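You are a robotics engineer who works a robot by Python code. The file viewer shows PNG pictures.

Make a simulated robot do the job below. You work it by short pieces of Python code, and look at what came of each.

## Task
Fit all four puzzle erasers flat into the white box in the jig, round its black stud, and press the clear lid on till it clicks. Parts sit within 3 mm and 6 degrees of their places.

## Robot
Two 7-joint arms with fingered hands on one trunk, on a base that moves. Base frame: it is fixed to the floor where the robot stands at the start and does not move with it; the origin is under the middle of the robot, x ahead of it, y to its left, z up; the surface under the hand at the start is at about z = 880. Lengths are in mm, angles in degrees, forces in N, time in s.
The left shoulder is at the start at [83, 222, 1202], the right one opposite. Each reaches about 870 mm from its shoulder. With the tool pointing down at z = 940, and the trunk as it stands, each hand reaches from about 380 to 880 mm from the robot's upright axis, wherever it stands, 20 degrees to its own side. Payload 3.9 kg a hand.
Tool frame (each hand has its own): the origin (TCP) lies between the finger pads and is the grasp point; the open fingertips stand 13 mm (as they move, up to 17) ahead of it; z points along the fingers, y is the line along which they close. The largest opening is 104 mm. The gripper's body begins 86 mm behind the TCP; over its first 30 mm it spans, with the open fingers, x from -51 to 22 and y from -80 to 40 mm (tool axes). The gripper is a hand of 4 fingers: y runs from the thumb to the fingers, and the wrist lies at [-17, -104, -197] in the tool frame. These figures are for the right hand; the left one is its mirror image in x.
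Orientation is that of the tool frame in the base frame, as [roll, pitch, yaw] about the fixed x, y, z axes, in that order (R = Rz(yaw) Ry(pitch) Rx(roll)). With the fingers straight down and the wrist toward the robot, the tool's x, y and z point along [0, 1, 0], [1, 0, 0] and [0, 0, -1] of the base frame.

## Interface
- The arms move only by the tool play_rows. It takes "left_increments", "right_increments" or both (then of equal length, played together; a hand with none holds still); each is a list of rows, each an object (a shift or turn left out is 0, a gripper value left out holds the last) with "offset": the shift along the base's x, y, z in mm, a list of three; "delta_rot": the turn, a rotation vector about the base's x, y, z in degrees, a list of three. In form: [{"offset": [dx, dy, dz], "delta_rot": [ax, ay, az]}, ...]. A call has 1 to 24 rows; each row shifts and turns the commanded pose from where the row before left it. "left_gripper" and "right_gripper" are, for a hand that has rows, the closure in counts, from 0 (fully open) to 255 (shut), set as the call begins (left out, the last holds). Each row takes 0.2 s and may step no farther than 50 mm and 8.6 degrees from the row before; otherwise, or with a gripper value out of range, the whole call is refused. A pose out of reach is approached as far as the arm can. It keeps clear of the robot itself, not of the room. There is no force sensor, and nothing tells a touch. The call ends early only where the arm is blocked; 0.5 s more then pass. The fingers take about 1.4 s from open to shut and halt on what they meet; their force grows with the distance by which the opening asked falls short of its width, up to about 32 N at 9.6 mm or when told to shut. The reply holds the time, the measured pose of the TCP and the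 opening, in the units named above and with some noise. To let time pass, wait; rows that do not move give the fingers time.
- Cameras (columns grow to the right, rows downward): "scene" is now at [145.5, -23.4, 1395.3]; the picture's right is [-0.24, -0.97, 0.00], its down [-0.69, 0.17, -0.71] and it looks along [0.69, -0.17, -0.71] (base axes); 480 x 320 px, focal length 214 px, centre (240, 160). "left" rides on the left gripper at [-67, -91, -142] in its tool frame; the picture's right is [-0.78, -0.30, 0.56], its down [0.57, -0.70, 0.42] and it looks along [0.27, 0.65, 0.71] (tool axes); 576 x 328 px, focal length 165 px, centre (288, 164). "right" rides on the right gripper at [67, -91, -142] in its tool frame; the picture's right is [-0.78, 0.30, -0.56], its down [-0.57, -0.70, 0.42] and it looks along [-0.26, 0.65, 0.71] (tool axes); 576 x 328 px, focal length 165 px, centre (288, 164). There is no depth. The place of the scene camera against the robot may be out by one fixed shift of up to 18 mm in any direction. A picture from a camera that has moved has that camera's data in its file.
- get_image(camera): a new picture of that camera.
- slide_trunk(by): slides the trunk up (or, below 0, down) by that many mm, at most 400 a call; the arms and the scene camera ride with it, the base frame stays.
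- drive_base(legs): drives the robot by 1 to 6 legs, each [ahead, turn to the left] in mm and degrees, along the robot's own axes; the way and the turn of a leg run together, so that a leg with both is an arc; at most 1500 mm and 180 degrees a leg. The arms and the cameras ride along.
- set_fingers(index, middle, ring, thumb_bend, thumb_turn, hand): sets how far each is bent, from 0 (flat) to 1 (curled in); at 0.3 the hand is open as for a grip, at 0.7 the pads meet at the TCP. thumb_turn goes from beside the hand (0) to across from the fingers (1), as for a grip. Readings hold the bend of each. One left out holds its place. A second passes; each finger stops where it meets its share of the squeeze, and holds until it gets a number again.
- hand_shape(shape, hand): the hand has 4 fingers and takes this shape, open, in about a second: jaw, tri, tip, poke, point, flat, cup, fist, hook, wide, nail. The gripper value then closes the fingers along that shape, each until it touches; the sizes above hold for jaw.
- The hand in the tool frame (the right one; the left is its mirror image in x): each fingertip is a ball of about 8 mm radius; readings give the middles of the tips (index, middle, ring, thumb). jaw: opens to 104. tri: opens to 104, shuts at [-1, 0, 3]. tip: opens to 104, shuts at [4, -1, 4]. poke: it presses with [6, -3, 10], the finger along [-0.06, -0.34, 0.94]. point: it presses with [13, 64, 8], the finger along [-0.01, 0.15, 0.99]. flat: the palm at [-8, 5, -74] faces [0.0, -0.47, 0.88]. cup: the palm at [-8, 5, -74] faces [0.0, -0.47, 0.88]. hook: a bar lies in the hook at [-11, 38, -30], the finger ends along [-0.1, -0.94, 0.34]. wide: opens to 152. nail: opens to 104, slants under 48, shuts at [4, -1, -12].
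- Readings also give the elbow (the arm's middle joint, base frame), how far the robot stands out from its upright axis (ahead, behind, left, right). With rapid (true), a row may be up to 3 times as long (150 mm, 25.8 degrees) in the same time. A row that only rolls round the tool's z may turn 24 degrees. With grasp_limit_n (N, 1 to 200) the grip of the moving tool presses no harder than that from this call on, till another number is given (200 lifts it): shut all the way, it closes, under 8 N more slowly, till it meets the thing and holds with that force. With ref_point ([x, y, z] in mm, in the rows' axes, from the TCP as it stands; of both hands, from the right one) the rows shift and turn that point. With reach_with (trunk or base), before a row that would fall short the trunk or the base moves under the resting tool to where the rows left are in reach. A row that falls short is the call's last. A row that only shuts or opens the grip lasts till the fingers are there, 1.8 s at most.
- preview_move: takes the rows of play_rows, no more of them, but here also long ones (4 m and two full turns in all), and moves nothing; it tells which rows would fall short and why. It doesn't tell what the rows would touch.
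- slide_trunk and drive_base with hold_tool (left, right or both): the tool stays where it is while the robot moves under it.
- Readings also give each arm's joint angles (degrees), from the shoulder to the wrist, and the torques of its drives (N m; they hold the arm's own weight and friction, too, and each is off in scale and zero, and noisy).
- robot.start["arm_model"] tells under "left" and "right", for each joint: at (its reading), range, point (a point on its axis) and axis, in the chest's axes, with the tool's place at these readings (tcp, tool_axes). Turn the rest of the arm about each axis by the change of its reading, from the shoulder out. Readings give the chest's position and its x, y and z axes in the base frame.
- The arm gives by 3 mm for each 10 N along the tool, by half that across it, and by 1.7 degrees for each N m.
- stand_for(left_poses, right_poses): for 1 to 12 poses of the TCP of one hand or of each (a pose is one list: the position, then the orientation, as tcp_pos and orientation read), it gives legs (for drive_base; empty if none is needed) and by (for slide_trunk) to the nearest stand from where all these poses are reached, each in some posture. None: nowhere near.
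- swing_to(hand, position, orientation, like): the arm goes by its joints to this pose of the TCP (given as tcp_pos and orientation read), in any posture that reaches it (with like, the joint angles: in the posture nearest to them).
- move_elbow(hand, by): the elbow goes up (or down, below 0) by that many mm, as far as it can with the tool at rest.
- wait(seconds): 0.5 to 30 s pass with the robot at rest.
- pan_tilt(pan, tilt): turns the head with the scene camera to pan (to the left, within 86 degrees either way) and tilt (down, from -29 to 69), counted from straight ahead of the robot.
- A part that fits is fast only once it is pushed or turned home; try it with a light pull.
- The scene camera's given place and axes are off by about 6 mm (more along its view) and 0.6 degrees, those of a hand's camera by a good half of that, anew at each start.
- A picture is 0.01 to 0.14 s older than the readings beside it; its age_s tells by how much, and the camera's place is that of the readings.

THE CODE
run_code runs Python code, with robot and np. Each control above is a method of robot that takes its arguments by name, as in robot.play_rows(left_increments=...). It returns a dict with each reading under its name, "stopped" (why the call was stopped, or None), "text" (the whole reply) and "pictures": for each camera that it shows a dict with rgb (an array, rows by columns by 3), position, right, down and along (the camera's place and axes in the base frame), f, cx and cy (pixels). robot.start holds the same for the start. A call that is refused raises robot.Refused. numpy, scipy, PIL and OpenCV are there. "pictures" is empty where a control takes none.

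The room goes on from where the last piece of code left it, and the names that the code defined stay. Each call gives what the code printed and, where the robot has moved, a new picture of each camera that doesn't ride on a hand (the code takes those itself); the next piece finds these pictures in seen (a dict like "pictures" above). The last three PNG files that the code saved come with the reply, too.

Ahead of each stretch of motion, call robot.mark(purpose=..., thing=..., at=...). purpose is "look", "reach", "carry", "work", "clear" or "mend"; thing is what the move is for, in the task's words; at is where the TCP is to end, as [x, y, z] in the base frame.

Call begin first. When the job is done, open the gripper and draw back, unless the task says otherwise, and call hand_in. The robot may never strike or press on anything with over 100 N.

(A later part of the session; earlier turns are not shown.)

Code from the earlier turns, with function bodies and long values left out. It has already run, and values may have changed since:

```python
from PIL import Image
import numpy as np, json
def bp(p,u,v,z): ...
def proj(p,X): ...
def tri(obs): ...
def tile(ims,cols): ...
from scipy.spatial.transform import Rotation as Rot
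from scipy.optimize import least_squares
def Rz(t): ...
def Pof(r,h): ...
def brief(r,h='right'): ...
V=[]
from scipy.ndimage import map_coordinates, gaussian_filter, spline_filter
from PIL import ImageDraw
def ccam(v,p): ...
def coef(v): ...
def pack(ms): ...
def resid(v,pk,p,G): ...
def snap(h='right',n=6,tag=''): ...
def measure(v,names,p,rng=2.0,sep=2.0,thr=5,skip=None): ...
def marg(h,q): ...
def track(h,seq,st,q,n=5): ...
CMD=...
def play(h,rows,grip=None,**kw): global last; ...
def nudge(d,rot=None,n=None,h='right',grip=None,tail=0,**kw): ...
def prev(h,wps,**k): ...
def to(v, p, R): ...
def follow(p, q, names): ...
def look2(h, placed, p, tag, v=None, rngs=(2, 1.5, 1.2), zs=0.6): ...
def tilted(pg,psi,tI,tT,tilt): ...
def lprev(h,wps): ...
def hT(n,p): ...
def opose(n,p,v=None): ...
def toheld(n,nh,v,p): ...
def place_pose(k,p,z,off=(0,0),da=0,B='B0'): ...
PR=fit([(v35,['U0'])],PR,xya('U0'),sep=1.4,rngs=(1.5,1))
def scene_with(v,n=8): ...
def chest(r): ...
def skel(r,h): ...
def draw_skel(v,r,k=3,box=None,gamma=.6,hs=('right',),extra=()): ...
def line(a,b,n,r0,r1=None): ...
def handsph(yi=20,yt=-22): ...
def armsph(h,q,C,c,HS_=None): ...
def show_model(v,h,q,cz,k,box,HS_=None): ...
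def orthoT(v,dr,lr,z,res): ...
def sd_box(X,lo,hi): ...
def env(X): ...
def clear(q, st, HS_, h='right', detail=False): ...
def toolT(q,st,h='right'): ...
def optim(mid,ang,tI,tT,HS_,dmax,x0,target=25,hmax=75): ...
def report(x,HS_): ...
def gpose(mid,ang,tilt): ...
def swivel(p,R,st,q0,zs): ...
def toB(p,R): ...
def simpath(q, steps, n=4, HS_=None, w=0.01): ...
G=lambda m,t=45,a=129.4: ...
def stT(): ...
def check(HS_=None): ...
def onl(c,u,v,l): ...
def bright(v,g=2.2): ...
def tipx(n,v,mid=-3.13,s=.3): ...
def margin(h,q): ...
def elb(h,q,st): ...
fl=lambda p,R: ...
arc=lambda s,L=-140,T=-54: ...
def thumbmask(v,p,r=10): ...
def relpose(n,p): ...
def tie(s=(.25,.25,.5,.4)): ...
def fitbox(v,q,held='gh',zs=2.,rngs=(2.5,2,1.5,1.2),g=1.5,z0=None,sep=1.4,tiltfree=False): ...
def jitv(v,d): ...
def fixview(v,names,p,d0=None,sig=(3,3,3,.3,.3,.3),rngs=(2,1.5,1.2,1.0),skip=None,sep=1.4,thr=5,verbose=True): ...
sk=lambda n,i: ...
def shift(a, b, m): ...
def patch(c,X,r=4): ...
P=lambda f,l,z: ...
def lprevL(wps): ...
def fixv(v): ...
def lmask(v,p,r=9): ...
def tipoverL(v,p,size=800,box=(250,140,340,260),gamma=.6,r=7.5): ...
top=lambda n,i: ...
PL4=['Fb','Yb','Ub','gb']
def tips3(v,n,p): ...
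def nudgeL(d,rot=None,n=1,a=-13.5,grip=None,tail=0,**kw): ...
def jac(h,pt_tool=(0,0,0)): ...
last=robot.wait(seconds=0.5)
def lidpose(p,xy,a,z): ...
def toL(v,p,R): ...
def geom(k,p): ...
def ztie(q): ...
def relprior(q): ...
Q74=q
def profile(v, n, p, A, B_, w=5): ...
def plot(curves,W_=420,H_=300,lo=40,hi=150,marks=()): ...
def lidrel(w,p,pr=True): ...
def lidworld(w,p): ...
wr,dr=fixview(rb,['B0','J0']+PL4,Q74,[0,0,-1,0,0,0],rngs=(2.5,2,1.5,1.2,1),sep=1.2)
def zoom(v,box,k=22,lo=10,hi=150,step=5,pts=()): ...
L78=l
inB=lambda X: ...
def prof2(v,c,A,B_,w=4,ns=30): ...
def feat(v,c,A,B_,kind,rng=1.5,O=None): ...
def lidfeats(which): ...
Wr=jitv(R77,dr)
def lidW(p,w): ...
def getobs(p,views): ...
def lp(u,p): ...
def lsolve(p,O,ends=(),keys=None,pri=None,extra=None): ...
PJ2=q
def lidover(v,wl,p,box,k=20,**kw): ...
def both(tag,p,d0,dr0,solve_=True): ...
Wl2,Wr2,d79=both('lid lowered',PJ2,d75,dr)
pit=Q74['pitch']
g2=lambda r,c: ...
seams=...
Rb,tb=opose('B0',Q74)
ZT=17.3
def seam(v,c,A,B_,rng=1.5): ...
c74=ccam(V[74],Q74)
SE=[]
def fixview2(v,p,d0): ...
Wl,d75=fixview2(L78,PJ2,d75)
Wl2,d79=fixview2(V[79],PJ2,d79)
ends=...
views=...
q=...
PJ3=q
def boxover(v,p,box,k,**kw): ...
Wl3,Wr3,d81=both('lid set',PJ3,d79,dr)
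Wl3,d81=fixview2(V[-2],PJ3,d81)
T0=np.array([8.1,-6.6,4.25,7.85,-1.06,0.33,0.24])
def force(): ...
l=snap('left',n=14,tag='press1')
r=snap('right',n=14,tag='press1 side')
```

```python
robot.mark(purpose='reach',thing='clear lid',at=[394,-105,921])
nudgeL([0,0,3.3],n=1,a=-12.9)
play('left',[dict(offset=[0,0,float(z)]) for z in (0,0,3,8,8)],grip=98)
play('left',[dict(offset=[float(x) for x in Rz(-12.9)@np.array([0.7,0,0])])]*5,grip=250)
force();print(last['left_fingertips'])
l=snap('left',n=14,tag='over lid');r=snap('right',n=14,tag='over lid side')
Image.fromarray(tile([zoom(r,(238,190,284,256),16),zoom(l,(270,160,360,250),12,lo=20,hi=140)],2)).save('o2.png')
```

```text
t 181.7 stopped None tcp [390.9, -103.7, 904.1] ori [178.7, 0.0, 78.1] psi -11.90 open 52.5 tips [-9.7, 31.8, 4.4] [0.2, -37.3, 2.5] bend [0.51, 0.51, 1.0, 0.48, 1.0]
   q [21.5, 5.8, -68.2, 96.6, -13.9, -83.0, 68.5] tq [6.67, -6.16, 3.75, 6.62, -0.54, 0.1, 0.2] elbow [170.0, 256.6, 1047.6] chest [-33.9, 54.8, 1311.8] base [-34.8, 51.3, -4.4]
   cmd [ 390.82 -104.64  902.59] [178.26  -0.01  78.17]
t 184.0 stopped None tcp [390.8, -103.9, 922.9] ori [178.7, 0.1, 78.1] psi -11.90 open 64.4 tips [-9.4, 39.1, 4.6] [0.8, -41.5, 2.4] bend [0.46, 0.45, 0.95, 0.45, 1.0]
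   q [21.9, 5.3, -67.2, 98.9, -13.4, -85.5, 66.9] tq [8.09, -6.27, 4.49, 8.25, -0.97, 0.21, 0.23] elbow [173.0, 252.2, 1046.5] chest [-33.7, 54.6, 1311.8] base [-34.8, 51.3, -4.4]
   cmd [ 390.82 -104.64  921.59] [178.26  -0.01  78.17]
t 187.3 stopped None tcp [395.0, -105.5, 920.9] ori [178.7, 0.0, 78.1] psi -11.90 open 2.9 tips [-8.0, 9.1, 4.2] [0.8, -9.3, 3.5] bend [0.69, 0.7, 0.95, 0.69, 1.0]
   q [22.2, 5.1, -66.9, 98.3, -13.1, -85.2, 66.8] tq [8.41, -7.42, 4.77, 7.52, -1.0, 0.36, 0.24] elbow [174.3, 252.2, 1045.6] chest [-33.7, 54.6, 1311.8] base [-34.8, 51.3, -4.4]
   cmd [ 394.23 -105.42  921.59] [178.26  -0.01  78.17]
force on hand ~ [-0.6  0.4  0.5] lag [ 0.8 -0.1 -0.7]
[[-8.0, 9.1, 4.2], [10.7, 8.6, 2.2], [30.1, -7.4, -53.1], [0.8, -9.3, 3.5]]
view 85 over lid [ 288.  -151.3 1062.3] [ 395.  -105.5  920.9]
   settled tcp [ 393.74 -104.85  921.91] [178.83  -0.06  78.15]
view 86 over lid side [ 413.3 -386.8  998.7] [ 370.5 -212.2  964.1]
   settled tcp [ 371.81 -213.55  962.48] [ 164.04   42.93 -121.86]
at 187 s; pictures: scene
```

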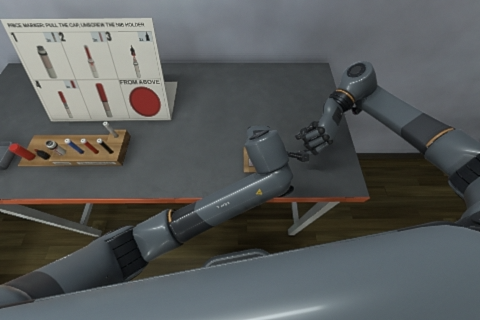

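```python
Image.fromarray(tile([zoom(r,(238,190,284,256),16),zoom(l,(270,160,360,250),12,lo=20,hi=140)],2)).save('o4.png')
lmask(l,PJ3,7);l['mask'][252:,:290]=0
_,d85=fixview(bright(l,1.5),['B0','J0']+PL4,PJ3,d81,skip=lambda n,i:n!='J0',rngs=(2.5,2,1.5,1.2,1));W85=jitv(l,d85)
Rb,tb=opose('B0',PJ3);print(((W85['tcp']+l['tips'][[0,1,3]]@W85['R'].T-tb)@Rb).round(1))
```

```text
jit [ 0.33 -0.26  1.1  -0.01 -0.01  0.18] sd [0.11 0.11 0.25 0.19 0.21 0.07] 201 rms 0.13 cost 11.4
[[12.5 -8.9 37.8]
 [11.5  9.8 39.8]
 [-6.1 -0.5 38.1]]
at 187 s; pictures: none, as the robot has not moved
```

```python
Image.fromarray(tile([zoom(r,(238,190,284,256),14),zoom(l,(270,160,360,250),10,lo=20,hi=140)],2)).save('o1.png')
```

```text
at 187 s; pictures: o1.png
```

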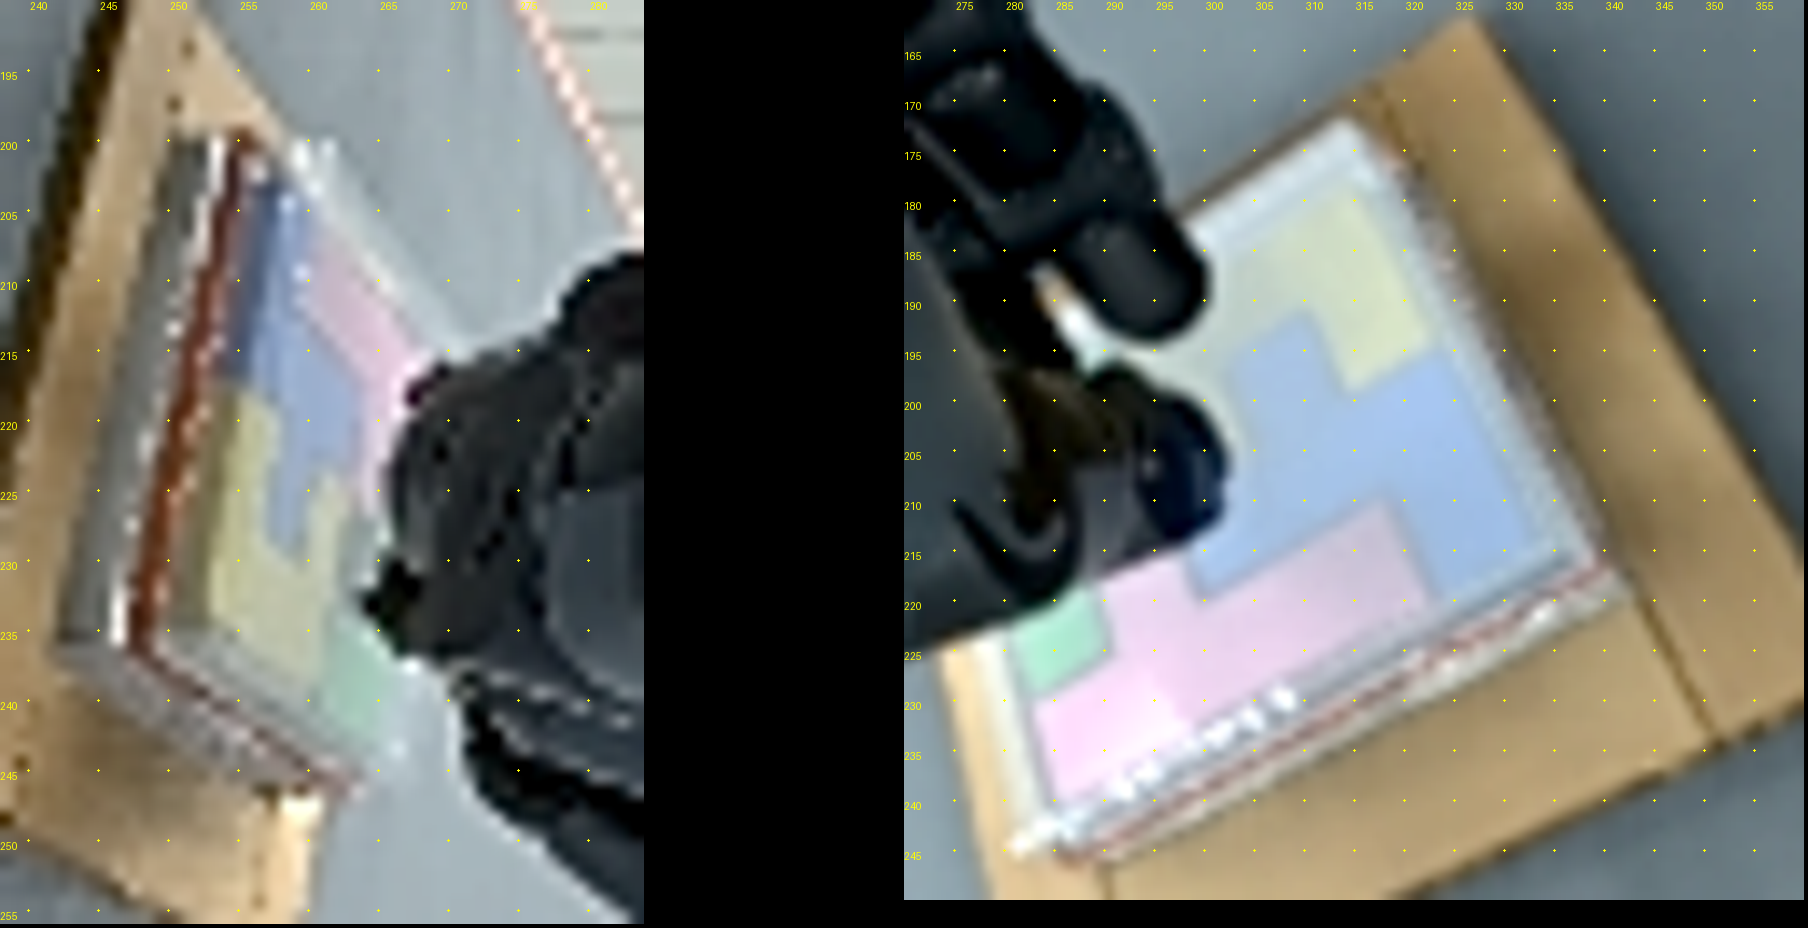

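```python
robot.mark(purpose='work',thing='clear lid',at=[391.5,-105,912])
rows=[dict(offset=[float(x) for x in Rz(-12.9)@np.array(d)]) for d in ([-2.5,0,-2.5],[0,0,-3],[0,0,-3],[0,0,-3],[0,0,-2.5],[0,0,0],[0,0,0])]
play('left',rows);force();print(last['left_fingertips'])
l=snap('left',n=14,tag='press2');r=snap('right',n=14,tag='press2 side')
Image.fromarray(tile([zoom(r,(238,190,284,256),14),zoom(l,(265,155,355,245),10,lo=20,hi=140)],2)).save('o1.png')
```

```text
!! t: 188.8
left_tcp_pos: [389.1, -104.7, 917.0]
left_orientation: [178.5, 0.4, 78.0]
left_opening: 3.2
left_shape: tri
left_bend: [0.69, 0.7, 0.95, 0.69, 1.0]
left_fingertips: [[-8.0, 9.1, 4.2], [10.7, 8.6, 2.2], [30.1, -7.4, -53.1], [1.3, -8.9, 1.6]]
left_joint angles: [21.6, 5.2, -67.3, 97.9, -13.6, -84.3, 67.2]
left_joint torques: [2.87, -1.73, 2.07, 1.04, 1.18, -0.27, 0.08]
left_elbow: [172.3, 252.2, 1044.3]
right_tcp_pos: [369.6, -211.1, 963.7]
right_orientation: [164.3, 42.9, -121.5]
right_opening: 41.6
right_shape: tip
right_bend: [0.54, 0.93, 0.95, 0.54, 1.0]
right_fingertips: [[8.4, 28.0, 2.6], [-11.5, -2.8, -46.1], [-30.2, -7.4, -53.8], [-1.1, -30.0, 3.1]]
right_joint angles: [20.3, 55.8, -32.9, 72.0, -62.2, 105.2, 11.7]
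right_joint torques: [10.3, 10.1, 7.36, 3.42, 1.27, 0.57, 0.02]
right_elbow: [115.5, -403.3, 1159.6]
left joints allow a turn about the tool's z of: [250.0, -20.0]
trunk travel left (down, up): [-765.0, 175.0]
robot x, y, heading: [-34.8, 51.3, -4.4]
stands out: [566.0, 243.0, 292.0, 520.0]
chest position: [-36.1, 54.5, 1312.3]
chest axes: [[0.9973, -0.0729, 0.0021], [0.0729, 0.9973, -0.0007], [-0.002, 0.0009, 1.0]]
head pan, tilt: [-10.0, 62.0]
t 188.8 stopped None tcp [389.1, -104.7, 917.0] ori [178.5, 0.4, 78.0] psi -11.99 open 3.2 tips [-8.0, 9.1, 4.2] [1.3, -8.9, 1.6] bend [0.69, 0.7, 0.95, 0.69, 1.0]
   q [21.6, 5.2, -67.3, 97.9, -13.6, -84.3, 67.2] tq [2.87, -1.73, 2.07, 1.04, 1.18, -0.27, 0.08] elbow [172.3, 252.2, 1044.3] chest [-36.1, 54.5, 1312.3] base [-34.8, 51.3, -4.4]
   cmd [ 391.79 -104.86  907.59] [178.26  -0.01  78.17]
force on hand ~ [-2.7  1.6 18.2] lag [-2.7  0.2  9.4]
[[-8.0, 9.1, 4.2], [10.7, 8.6, 2.2], [30.1, -7.4, -53.1], [1.3, -8.9, 1.6]]
view 87 press2 [ 283.5 -150.9 1059.8] [ 389.1 -104.7  917. ]
   settled tcp [ 389.56 -105.73  919.23] [178.66   0.34  78.02]
view 88 press2 side [ 410.4 -385.9 1000.5] [ 369.6 -211.1  963.7]
   settled tcp [ 368.92 -212.68  964.11] [ 164.16   42.93 -121.77]
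at 189 s; pictures: scene, o1.png
```

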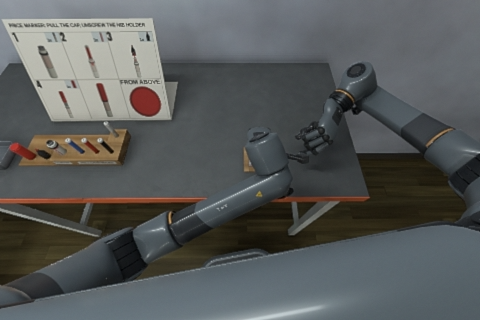

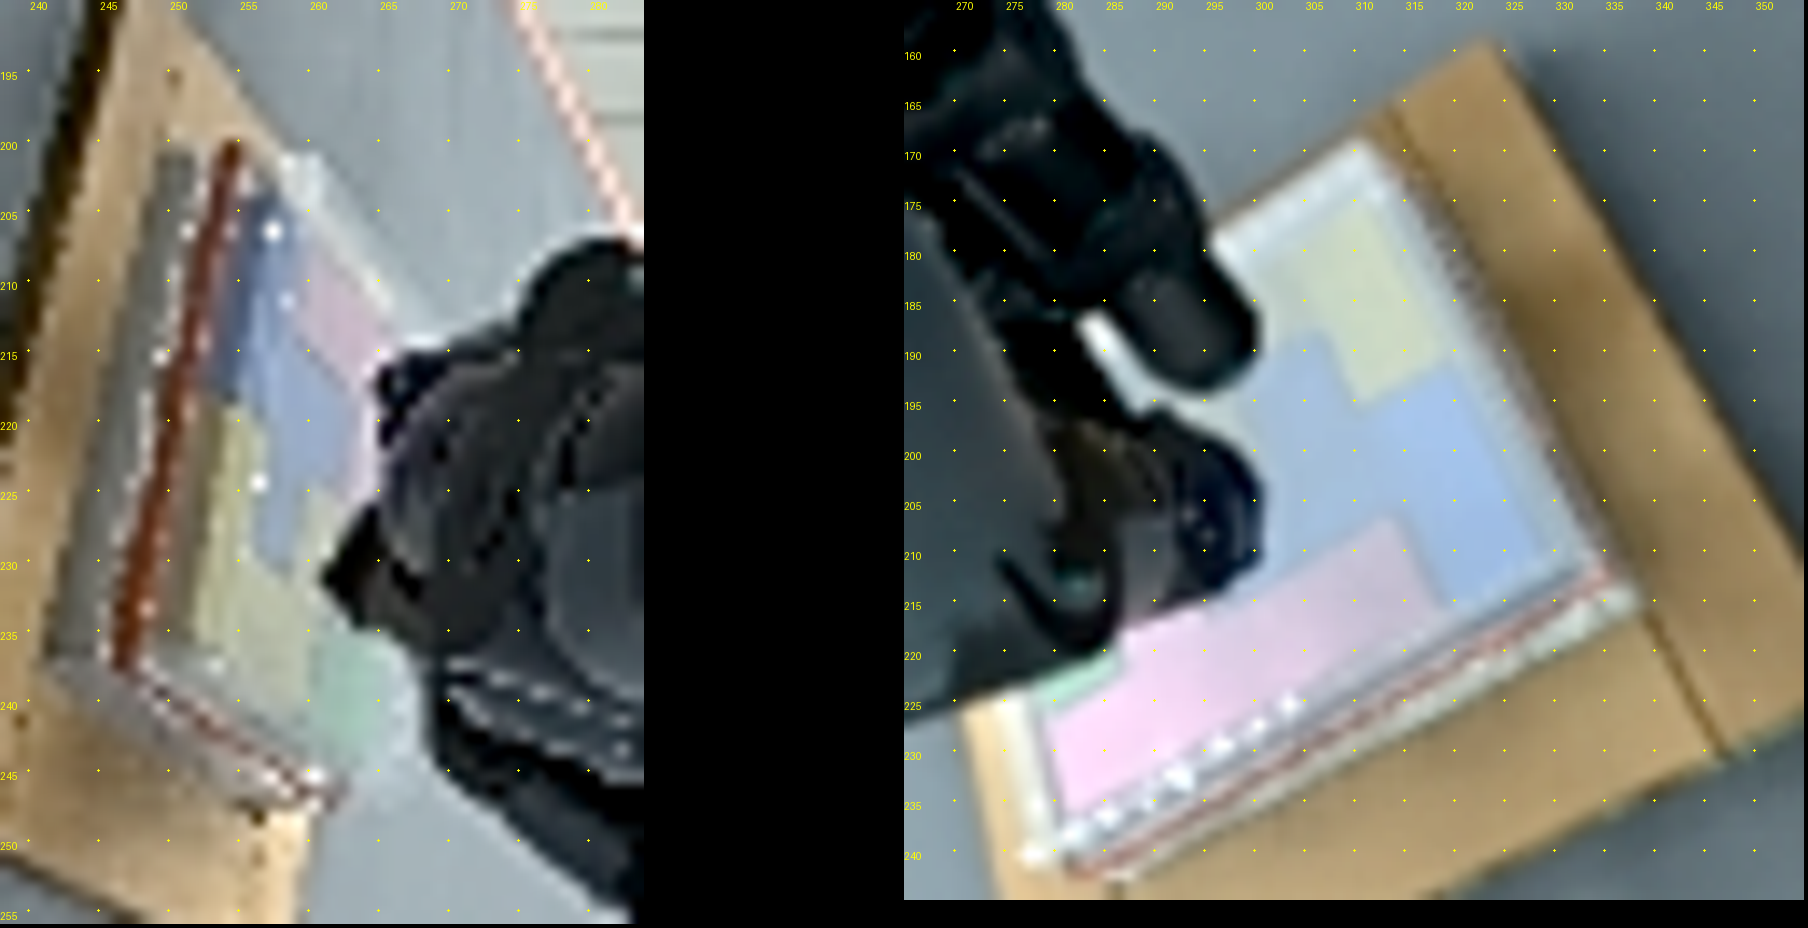

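```python
def viewj(l,d0):
    lmask(l,PJ3,7);l['mask'][:, :268]=1;l['mask'][226:,268:290]=0
    _,d=fixview(bright(l,1.5),['B0','J0']+PL4,PJ3,d0,skip=lambda n,i:n!='J0',rngs=(2.5,2,1.5,1.2,1));return jitv(l,d),d
def viewr(r):
    thumbmask(r,PR,8);r['mask'][205:,262:]=1
    _,d=fixview(bright(r,1.5),['B0','J0']+PL4,PJ3,dr,skip=lambda n,i:n!='J0',rngs=(2.5,2,1.5,1.2,1),sig=(1.5,1.5,1.5,.15,.15,.15));return jitv(r,d),d
W85,d85=viewj(V[85],d85);W87,d87=viewj(V[87],d85)
def lidW(p,w):return opose('Lh',p,w) if w is not None else opose('L1',p)
def lidfeats(which):
    F=[]
    if 'far' in which:F+=[('far',(1,-.93,1),(1,-.6,1),'drop')]
    if 'left' in which:F+=[('left',(-.65,1,1),(-.92,1,1),'drop')]
    if 'near' in which:F+=[('near',(-1,-.85,1),(-1,-.3,1),'drop'),('nearband',(-1,-.9,'b'),(-1,-.3,'b'),'red'),('nearband',(-1,-.3,'b'),(-1,.3,'b'),'red'),('nearband',(-1,.3,'b'),(-1,.9,'b'),'red')]
    if 'right' in which:F+=[('right',(.85,-1,1),(.1,-1,1),'drop'),('right',(-.1,-1,1),(-.85,-1,1),'drop')]
    if 'rband' in which:F+=[('rband',(.8,-1,'b'),(.1,-1,'b'),'red'),('rband',(-.1,-1,'b'),(-.8,-1,'b'),'red')]
    if 'fband' in which:F+=[('fband',(1,-.85,'b'),(1,0,'b'),'red'),('fband',(1,0,'b'),(1,.85,'b'),'red')]
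    return F
q=lidworld(Wl3,PJ3);q['L1.z']-=0.5
Wr86=jitv(V[86],dr)
def over2(v,p,box,k,**kw):
    c=ccam(v,p);P_=[];cs=[(1,1),(1,-1),(-1,-1),(-1,1),(1,1)];Rb,tb=opose('B0',p);R,t=opose('L1',p)
    for a,b in zip(cs[:-1],cs[1:]):
        for s in np.linspace(0,1,24):
            u=np.array(a)*(1-s)+np.array(b)*s;P_+=[tb+Rb@np.array([*(u*[28.39,34.65]),3.1]),t+R@np.array([*(u*[p['la'],p['lb']]),p['lh']])]
    return zoom(v,box,k,pts=proj(c,P_),step=10,**kw)
Image.fromarray(over2(W85,q,(270,165,350,252),14,lo=20,hi=170)).save('o1.png')
Image.fromarray(tile([over2(Wr86,q,(238,194,274,252),20),zoom(V[88],(237,195,273,253),20)],2)).save('o2.png')
Image.fromarray(zoom(V[87],(265,160,345,247),14,lo=20,hi=170)).save('o3.png')
print(relpose('L1',q))
```

```text
jit [ 0.29 -0.28  1.15  0.03 -0.06  0.19] sd [0.11 0.11 0.24 0.18 0.21 0.07] 218 rms 0.13 cost 12.5
jit [-0.09  0.15  0.38 -0.02 -0.17  0.03] sd [0.11 0.11 0.27 0.19 0.22 0.07] 211 rms 0.23 cost 18.0
[-0.4283915   0.15260299 10.28367514  0.36114444]
at 189 s; pictures: o1.png, o2.png, o3.png
```

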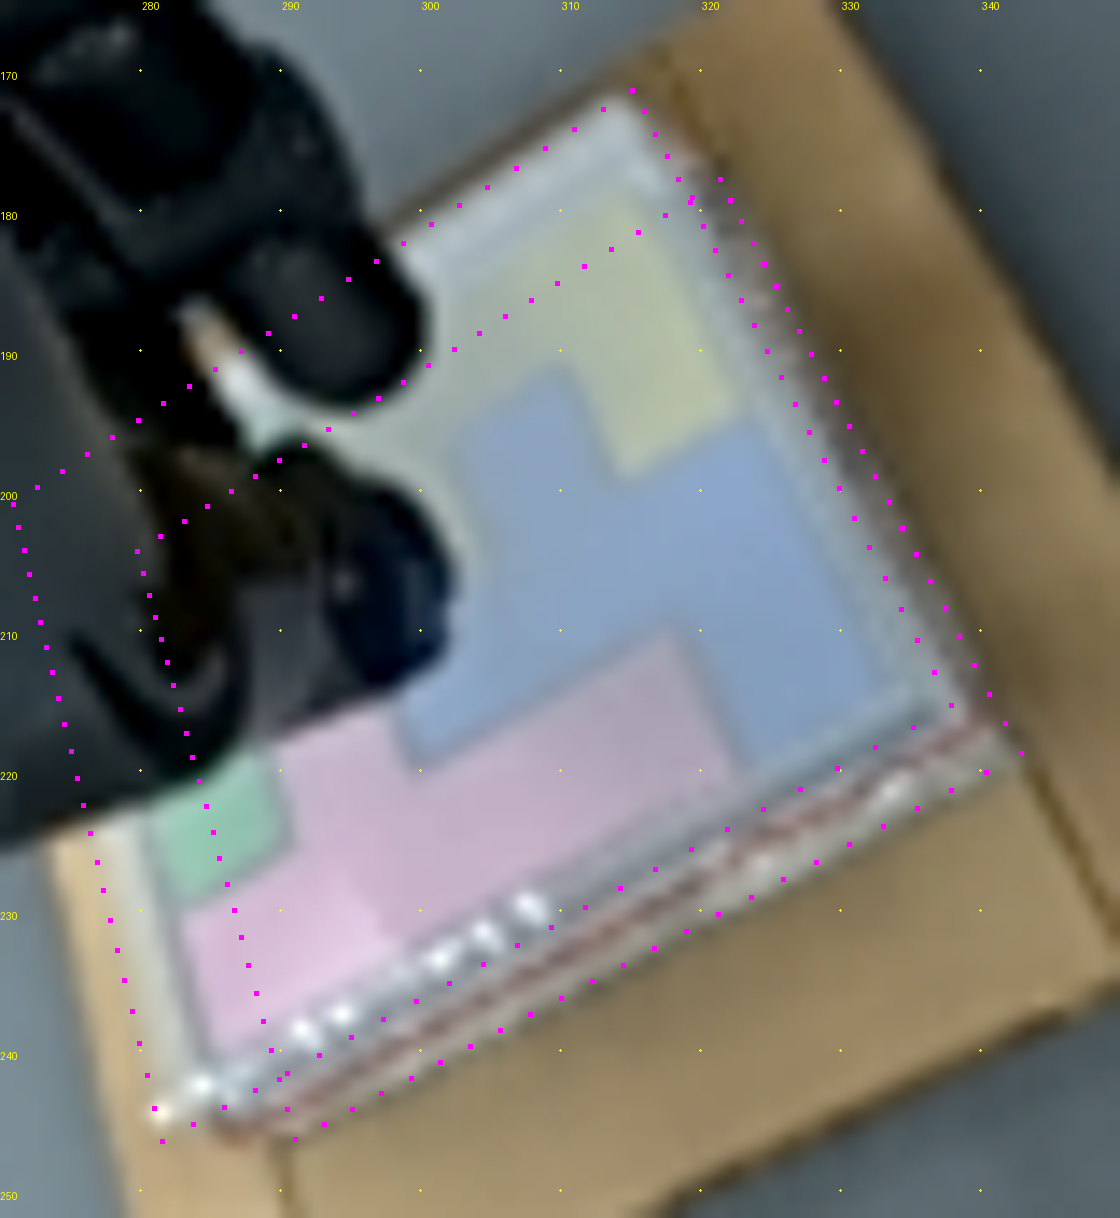

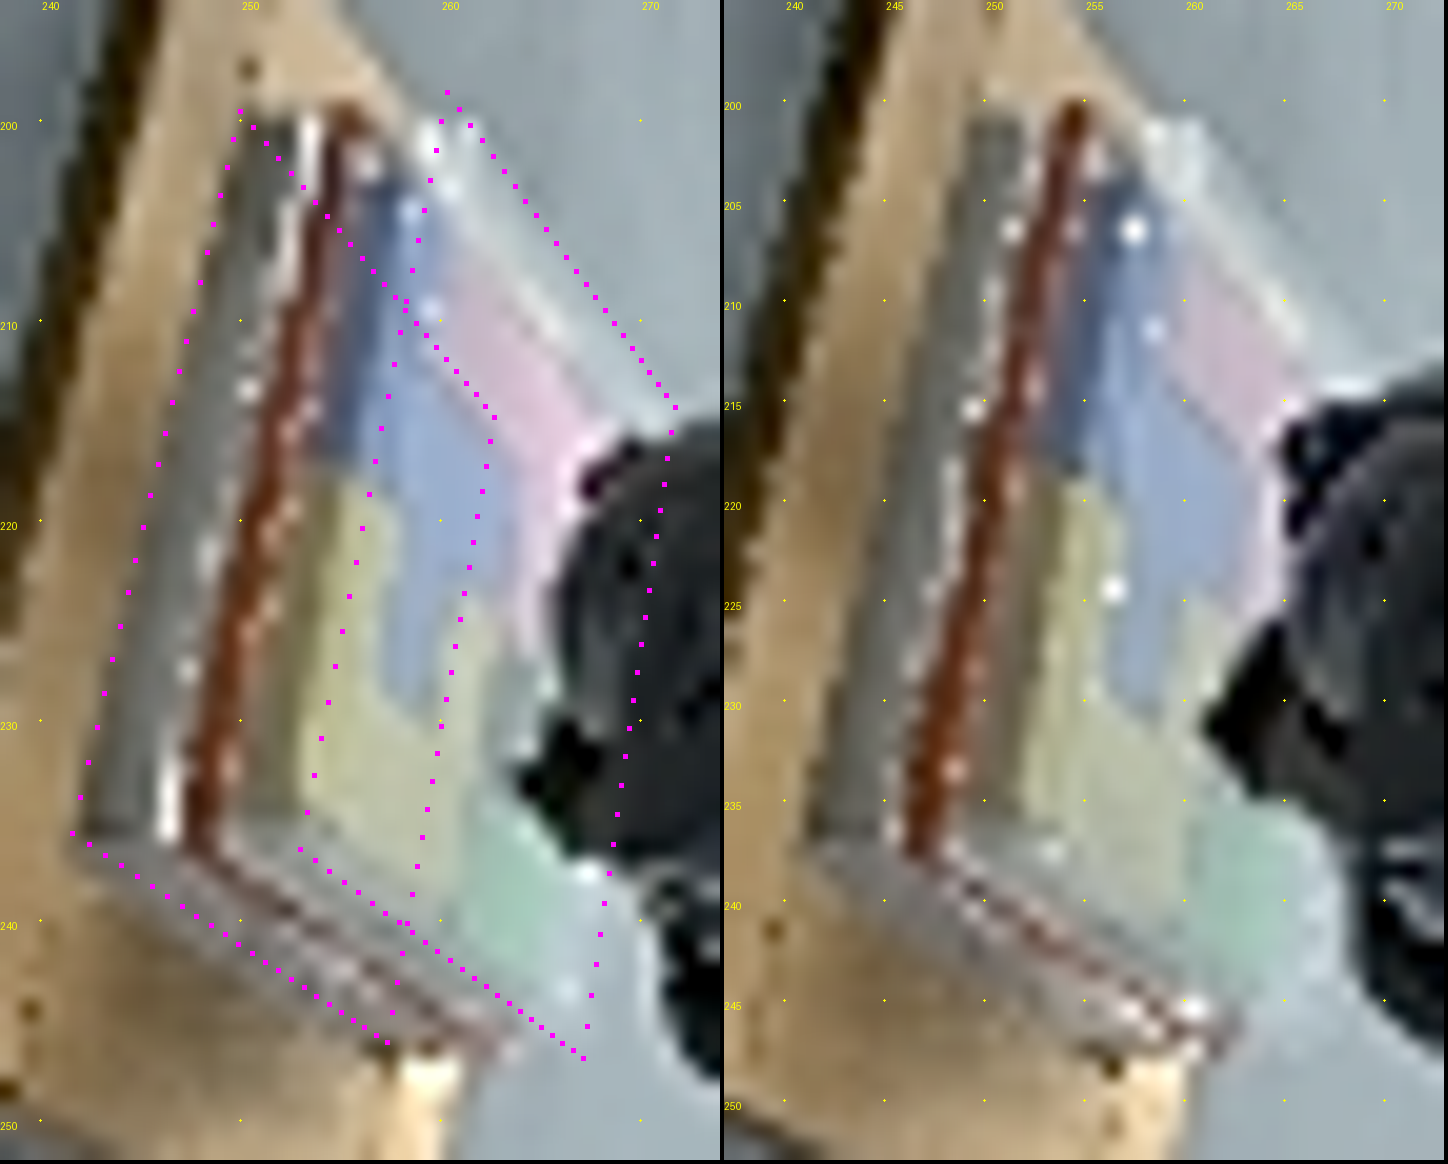

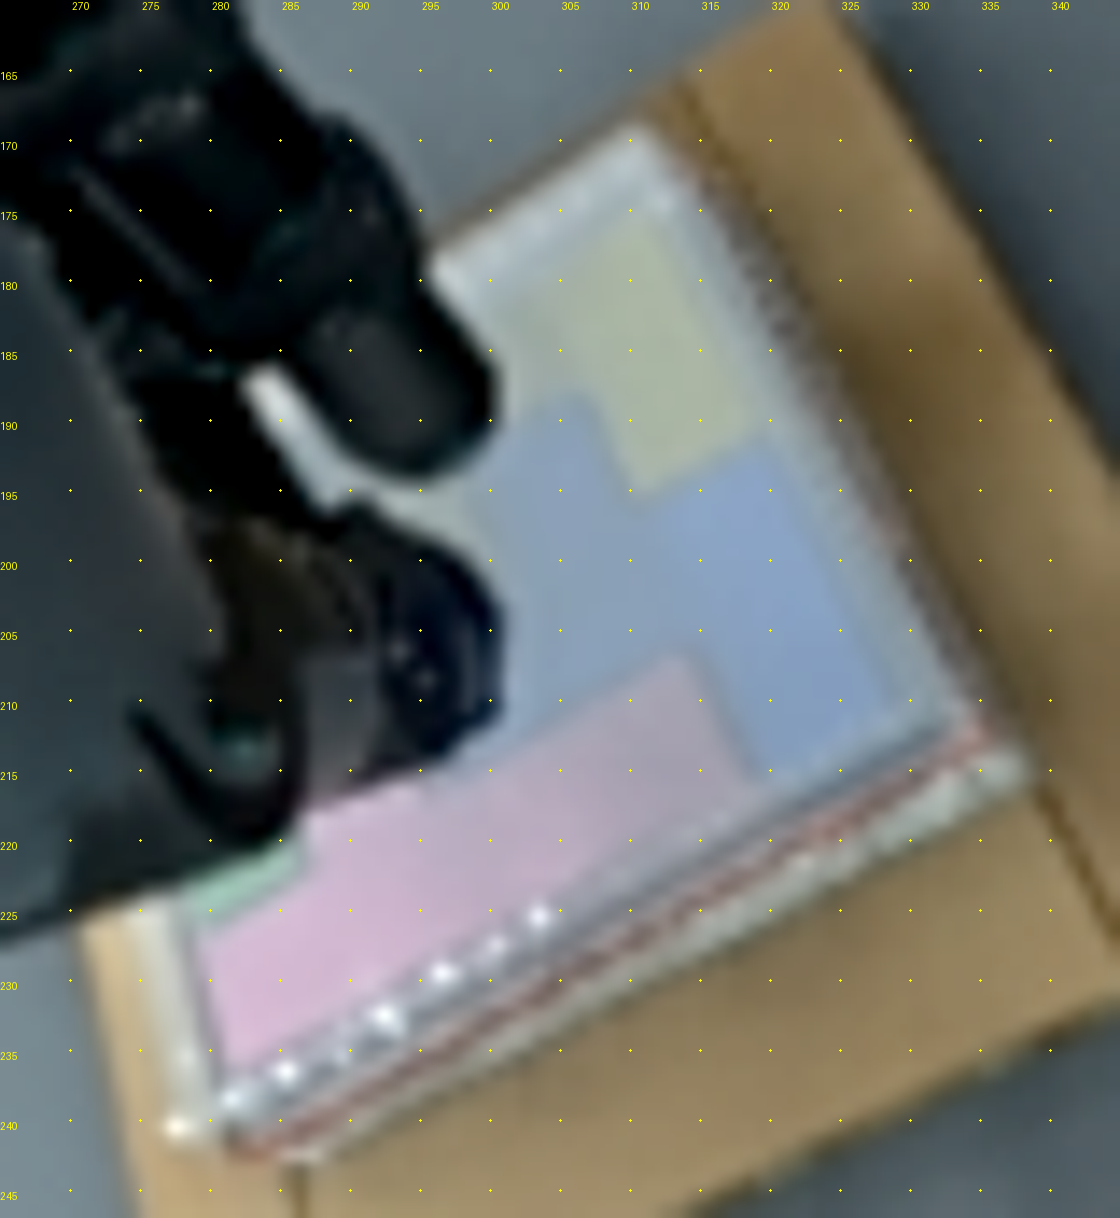

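```python
Wr88,dr88=viewr(V[88]);c88=ccam(Wr88,PJ3);c87=ccam(W87,PJ3);Rb,tb=opose('B0',PJ3)
for nm_,(a,b) in dict(thumb=((300.5,211),(264.7,217)),index=((299.5,188),(261,231))).items():
    X,e=tri([(c87,*a),(c88,*b)]);print(nm_,inB(X),np.round(e,1),'on lid top:',inB(bp(c88,*b,tb[2]+21.2)))
print(((W87['tcp']+V[87]['tips'][[0,1,3]]@W87['R'].T-tb)@Rb).round(1))
print(proj(c88,[tb+Rb@np.array(x) for x in ([0,0,21.2],[-12,0,21.2],[13,-9,21.2])]).round(1))
dT=np.array(last['left_joint torques'])-T0
for y in (-15,0,15):
    J=jac('left',(0,y,13));sg=np.array([.7,.7,.5,.4,.15,.15,.1]);F,res_,_,_=np.linalg.lstsq(-J/sg[:,None],dT/sg,rcond=None);print(y,F.round(1),res_,(-J@F).round(2))
print(dT)
```

```text
jit [ 3.26 -1.48 -0.53  0.02 -0.04 -0.  ] sd [0.29 0.58 0.4  0.12 0.11 0.12] 111 rms 0.14 cost 10.2
thumb [-12.03  -3.32  22.62] [[-0. -0.]
 [-0. -0.]] on lid top: [-13.39   0.6   21.2 ]
index [ 13.4  -12.31  23.5 ] [[-0.1 -0.1]
 [-0.1 -0.1]] on lid top: [11.79 -5.96 21.2 ]
[[  8.1 -10.4  34.5]
 [  7.2   8.3  36.3]
 [-10.1  -1.4  36.5]]
[[263.3 224.7]
 [264.5 217.7]
 [260.3 231.2]]
-15 [-1.8  1.4 18.7] [0.71062817] [-5.57  5.05 -2.36 -6.77  2.19 -0.6  -0.12]
0 [-2.6  1.6 18.2] [0.37576857] [-5.4   4.99 -2.07 -6.74  2.25 -0.61 -0.12]
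15 [-3.4  1.8 17.7] [1.16648997] [-5.23  4.91 -1.79 -6.7   2.31 -0.62 -0.11]
[-5.23  4.87 -2.18 -6.81  2.24 -0.6  -0.16]
at 189 s; pictures: none, as the robot has not moved
```

```python
def playq(rows,h='left',**kw):
    global last
    last=robot.play_rows(**{h+'_increments':rows},**kw)
    for x in rows:
        CMD[h][0]=CMD[h][0]+x.get('offset',[0,0,0]);CMD[h][1]=Rot.from_rotvec(x.get('delta_rot',[0,0,0]),degrees=True).as_matrix()@CMD[h][1]
    brief(last,h);print('   cmd',CMD[h][0].round(2))
    if last['stopped']:print(last['text'])
playq([dict(offset=[0,0,-2.5])]*3+[dict(offset=[0,0,0])]*2);force();print(last['left_fingertips'])
l=snap('left',n=14,tag='press3');r=snap('right',n=14,tag='press3 side')
Image.fromarray(tile([zoom(r,(235,192,281,258),14),zoom(l,(260,152,350,242),10,lo=20,hi=140)],2)).save('o1.png')
```

```text
t 190.3 stopped None tcp [389.5, -105.1, 916.8] ori [178.5, 0.8, 77.9] psi -12.08 open 3.9 tips [-8.0, 9.1, 4.2] [1.3, -8.9, 1.6] bend [0.69, 0.7, 0.95, 0.68, 1.0]
   q [21.5, 5.1, -67.1, 97.7, -13.5, -83.7, 67.1] tq [-1.23, 1.84, -0.18, -3.07, 2.7, -0.4, 0.11] elbow [172.3, 252.2, 1044.3] chest [-38.2, 55.6, 1312.4] base [-34.8, 51.3, -4.4]
   cmd [ 391.79 -104.86  900.09]
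force on hand ~ [-4.1  4.1 30.4] lag [-2.3 -0.2 16.7]
[[-8.0, 9.1, 4.2], [10.7, 8.6, 2.2], [30.1, -7.4, -53.1], [1.3, -8.9, 1.6]]
view 89 press3 [ 283.1 -149.5 1059.2] [ 389.5 -105.1  916.8]
   settled tcp [ 389.15 -105.52  918.25] [178.58   0.79  77.97]
view 90 press3 side [ 409.7 -384.2 1000.7] [ 368.3 -210.6  964.6]
   settled tcp [ 368.46 -210.97  964.09] [ 164.45   43.04 -121.6 ]
at 190 s; pictures: scene, o1.png
```

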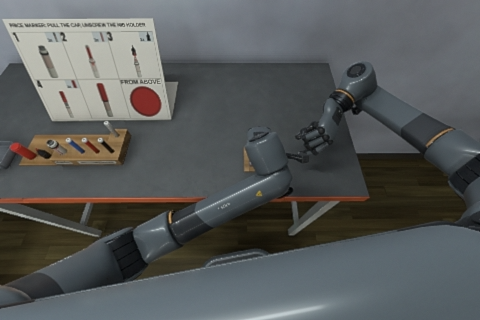

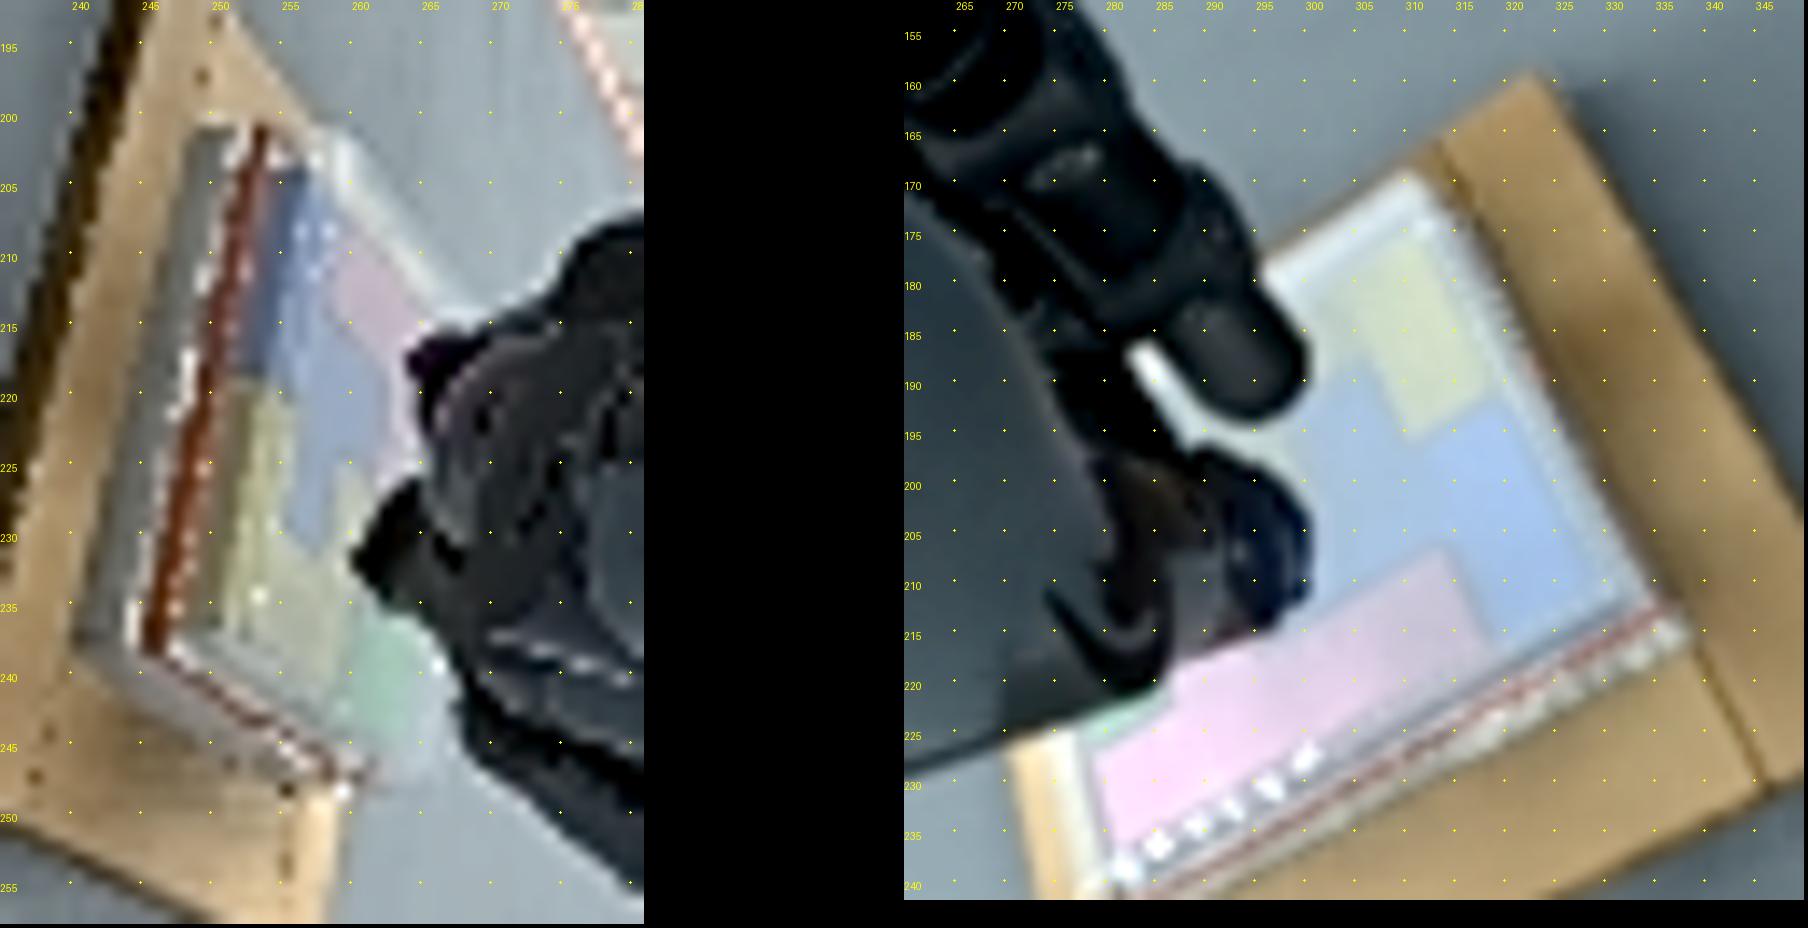

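```python
Rb,tb=opose('B0',PJ3);P=lambda f,l,z:tb+Rb@np.array([f,l,z])
def zprof(w,f0,f1,face='right',zs=np.arange(0,26,.1)):
    c=ccam(w,PJ3);fs=np.linspace(f0,f1,40)
    X=np.array([[P(f,-34.65,z) if face=='right' else (P(28.4,f,z) if face=='far' else P(-28.4,f,z)) for f in fs] for z in zs]);u=proj(c,X.reshape(-1,3)).reshape(len(zs),-1,2)
    return zs,np.stack([map_coordinates(cf,[u[...,1]-.5,u[...,0]-.5],order=3,prefilter=False,mode='nearest').mean(1) for cf in coef(w)],1)
def plot2(ts,pr,title,W_=600,H_=200,lo=0,hi=160):
    im=Image.new('RGB',(W_,H_),'white');d=ImageDraw.Draw(im);X=lambda t:(t-ts[0])/(ts[-1]-ts[0])*W_
    for t in range(int(ts[0]),int(ts[-1])+1):d.line([X(t),0,X(t),H_],fill=(120,120,120) if t%5==0 else (225,225,225))
    for k,col in enumerate(('red','green','blue')):d.line([(X(t),H_-(y-lo)/(hi-lo)*H_) for t,y in zip(ts,pr[:,k])],fill=col)
    d.text((2,2),title,fill='black');return np.array(im)
ims=[];WR={}
for k in (73,80,82,84,86,88,90):
    w,d=viewr(V[k]);WR[k]=w
    for f0,f1,face in ((-24,-3,'right'),(3,24,'right'),(-30,-15,'far')):
        zs,pr=zprof(w,f0,f1,face);ims.append(plot2(zs,pr,'%d %s %s %d'%(k,V[k]['tag'],face,f0)))
Image.fromarray(tile(ims,3)).save('o1.png')
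```

```text
jit [ 2.23 -2.31  0.52  0.08 -0.04  0.03] sd [0.3  0.57 0.39 0.12 0.1  0.12] 114 rms 0.12 cost 8.2
jit [ 2.53 -1.57  0.42 -0.02  0.06 -0.01] sd [0.3  0.68 0.42 0.13 0.11 0.12] 105 rms 0.21 cost 14.4
jit [ 2.53 -1.97  0.49  0.08  0.02 -0.02] sd [0.3  0.66 0.42 0.13 0.11 0.12] 107 rms 0.22 cost 15.2
jit [ 2.28 -1.36  0.21  0.05 -0.01  0.01] sd [0.32 0.67 0.42 0.13 0.11 0.12] 107 rms 0.23 cost 15.8
jit [ 2.15 -1.82  0.38  0.05 -0.02  0.01] sd [0.3  0.6  0.4  0.12 0.11 0.12] 110 rms 0.17 cost 11.0
jit [ 3.26 -1.48 -0.53  0.02 -0.04 -0.  ] sd [0.29 0.58 0.4  0.12 0.11 0.12] 111 rms 0.14 cost 10.2
jit [ 2.65 -2.55  0.22  0.03  0.02  0.02] sd [0.29 0.58 0.4  0.12 0.1  0.12] 113 rms 0.17 cost 11.5
at 190 s; pictures: o1.png
```

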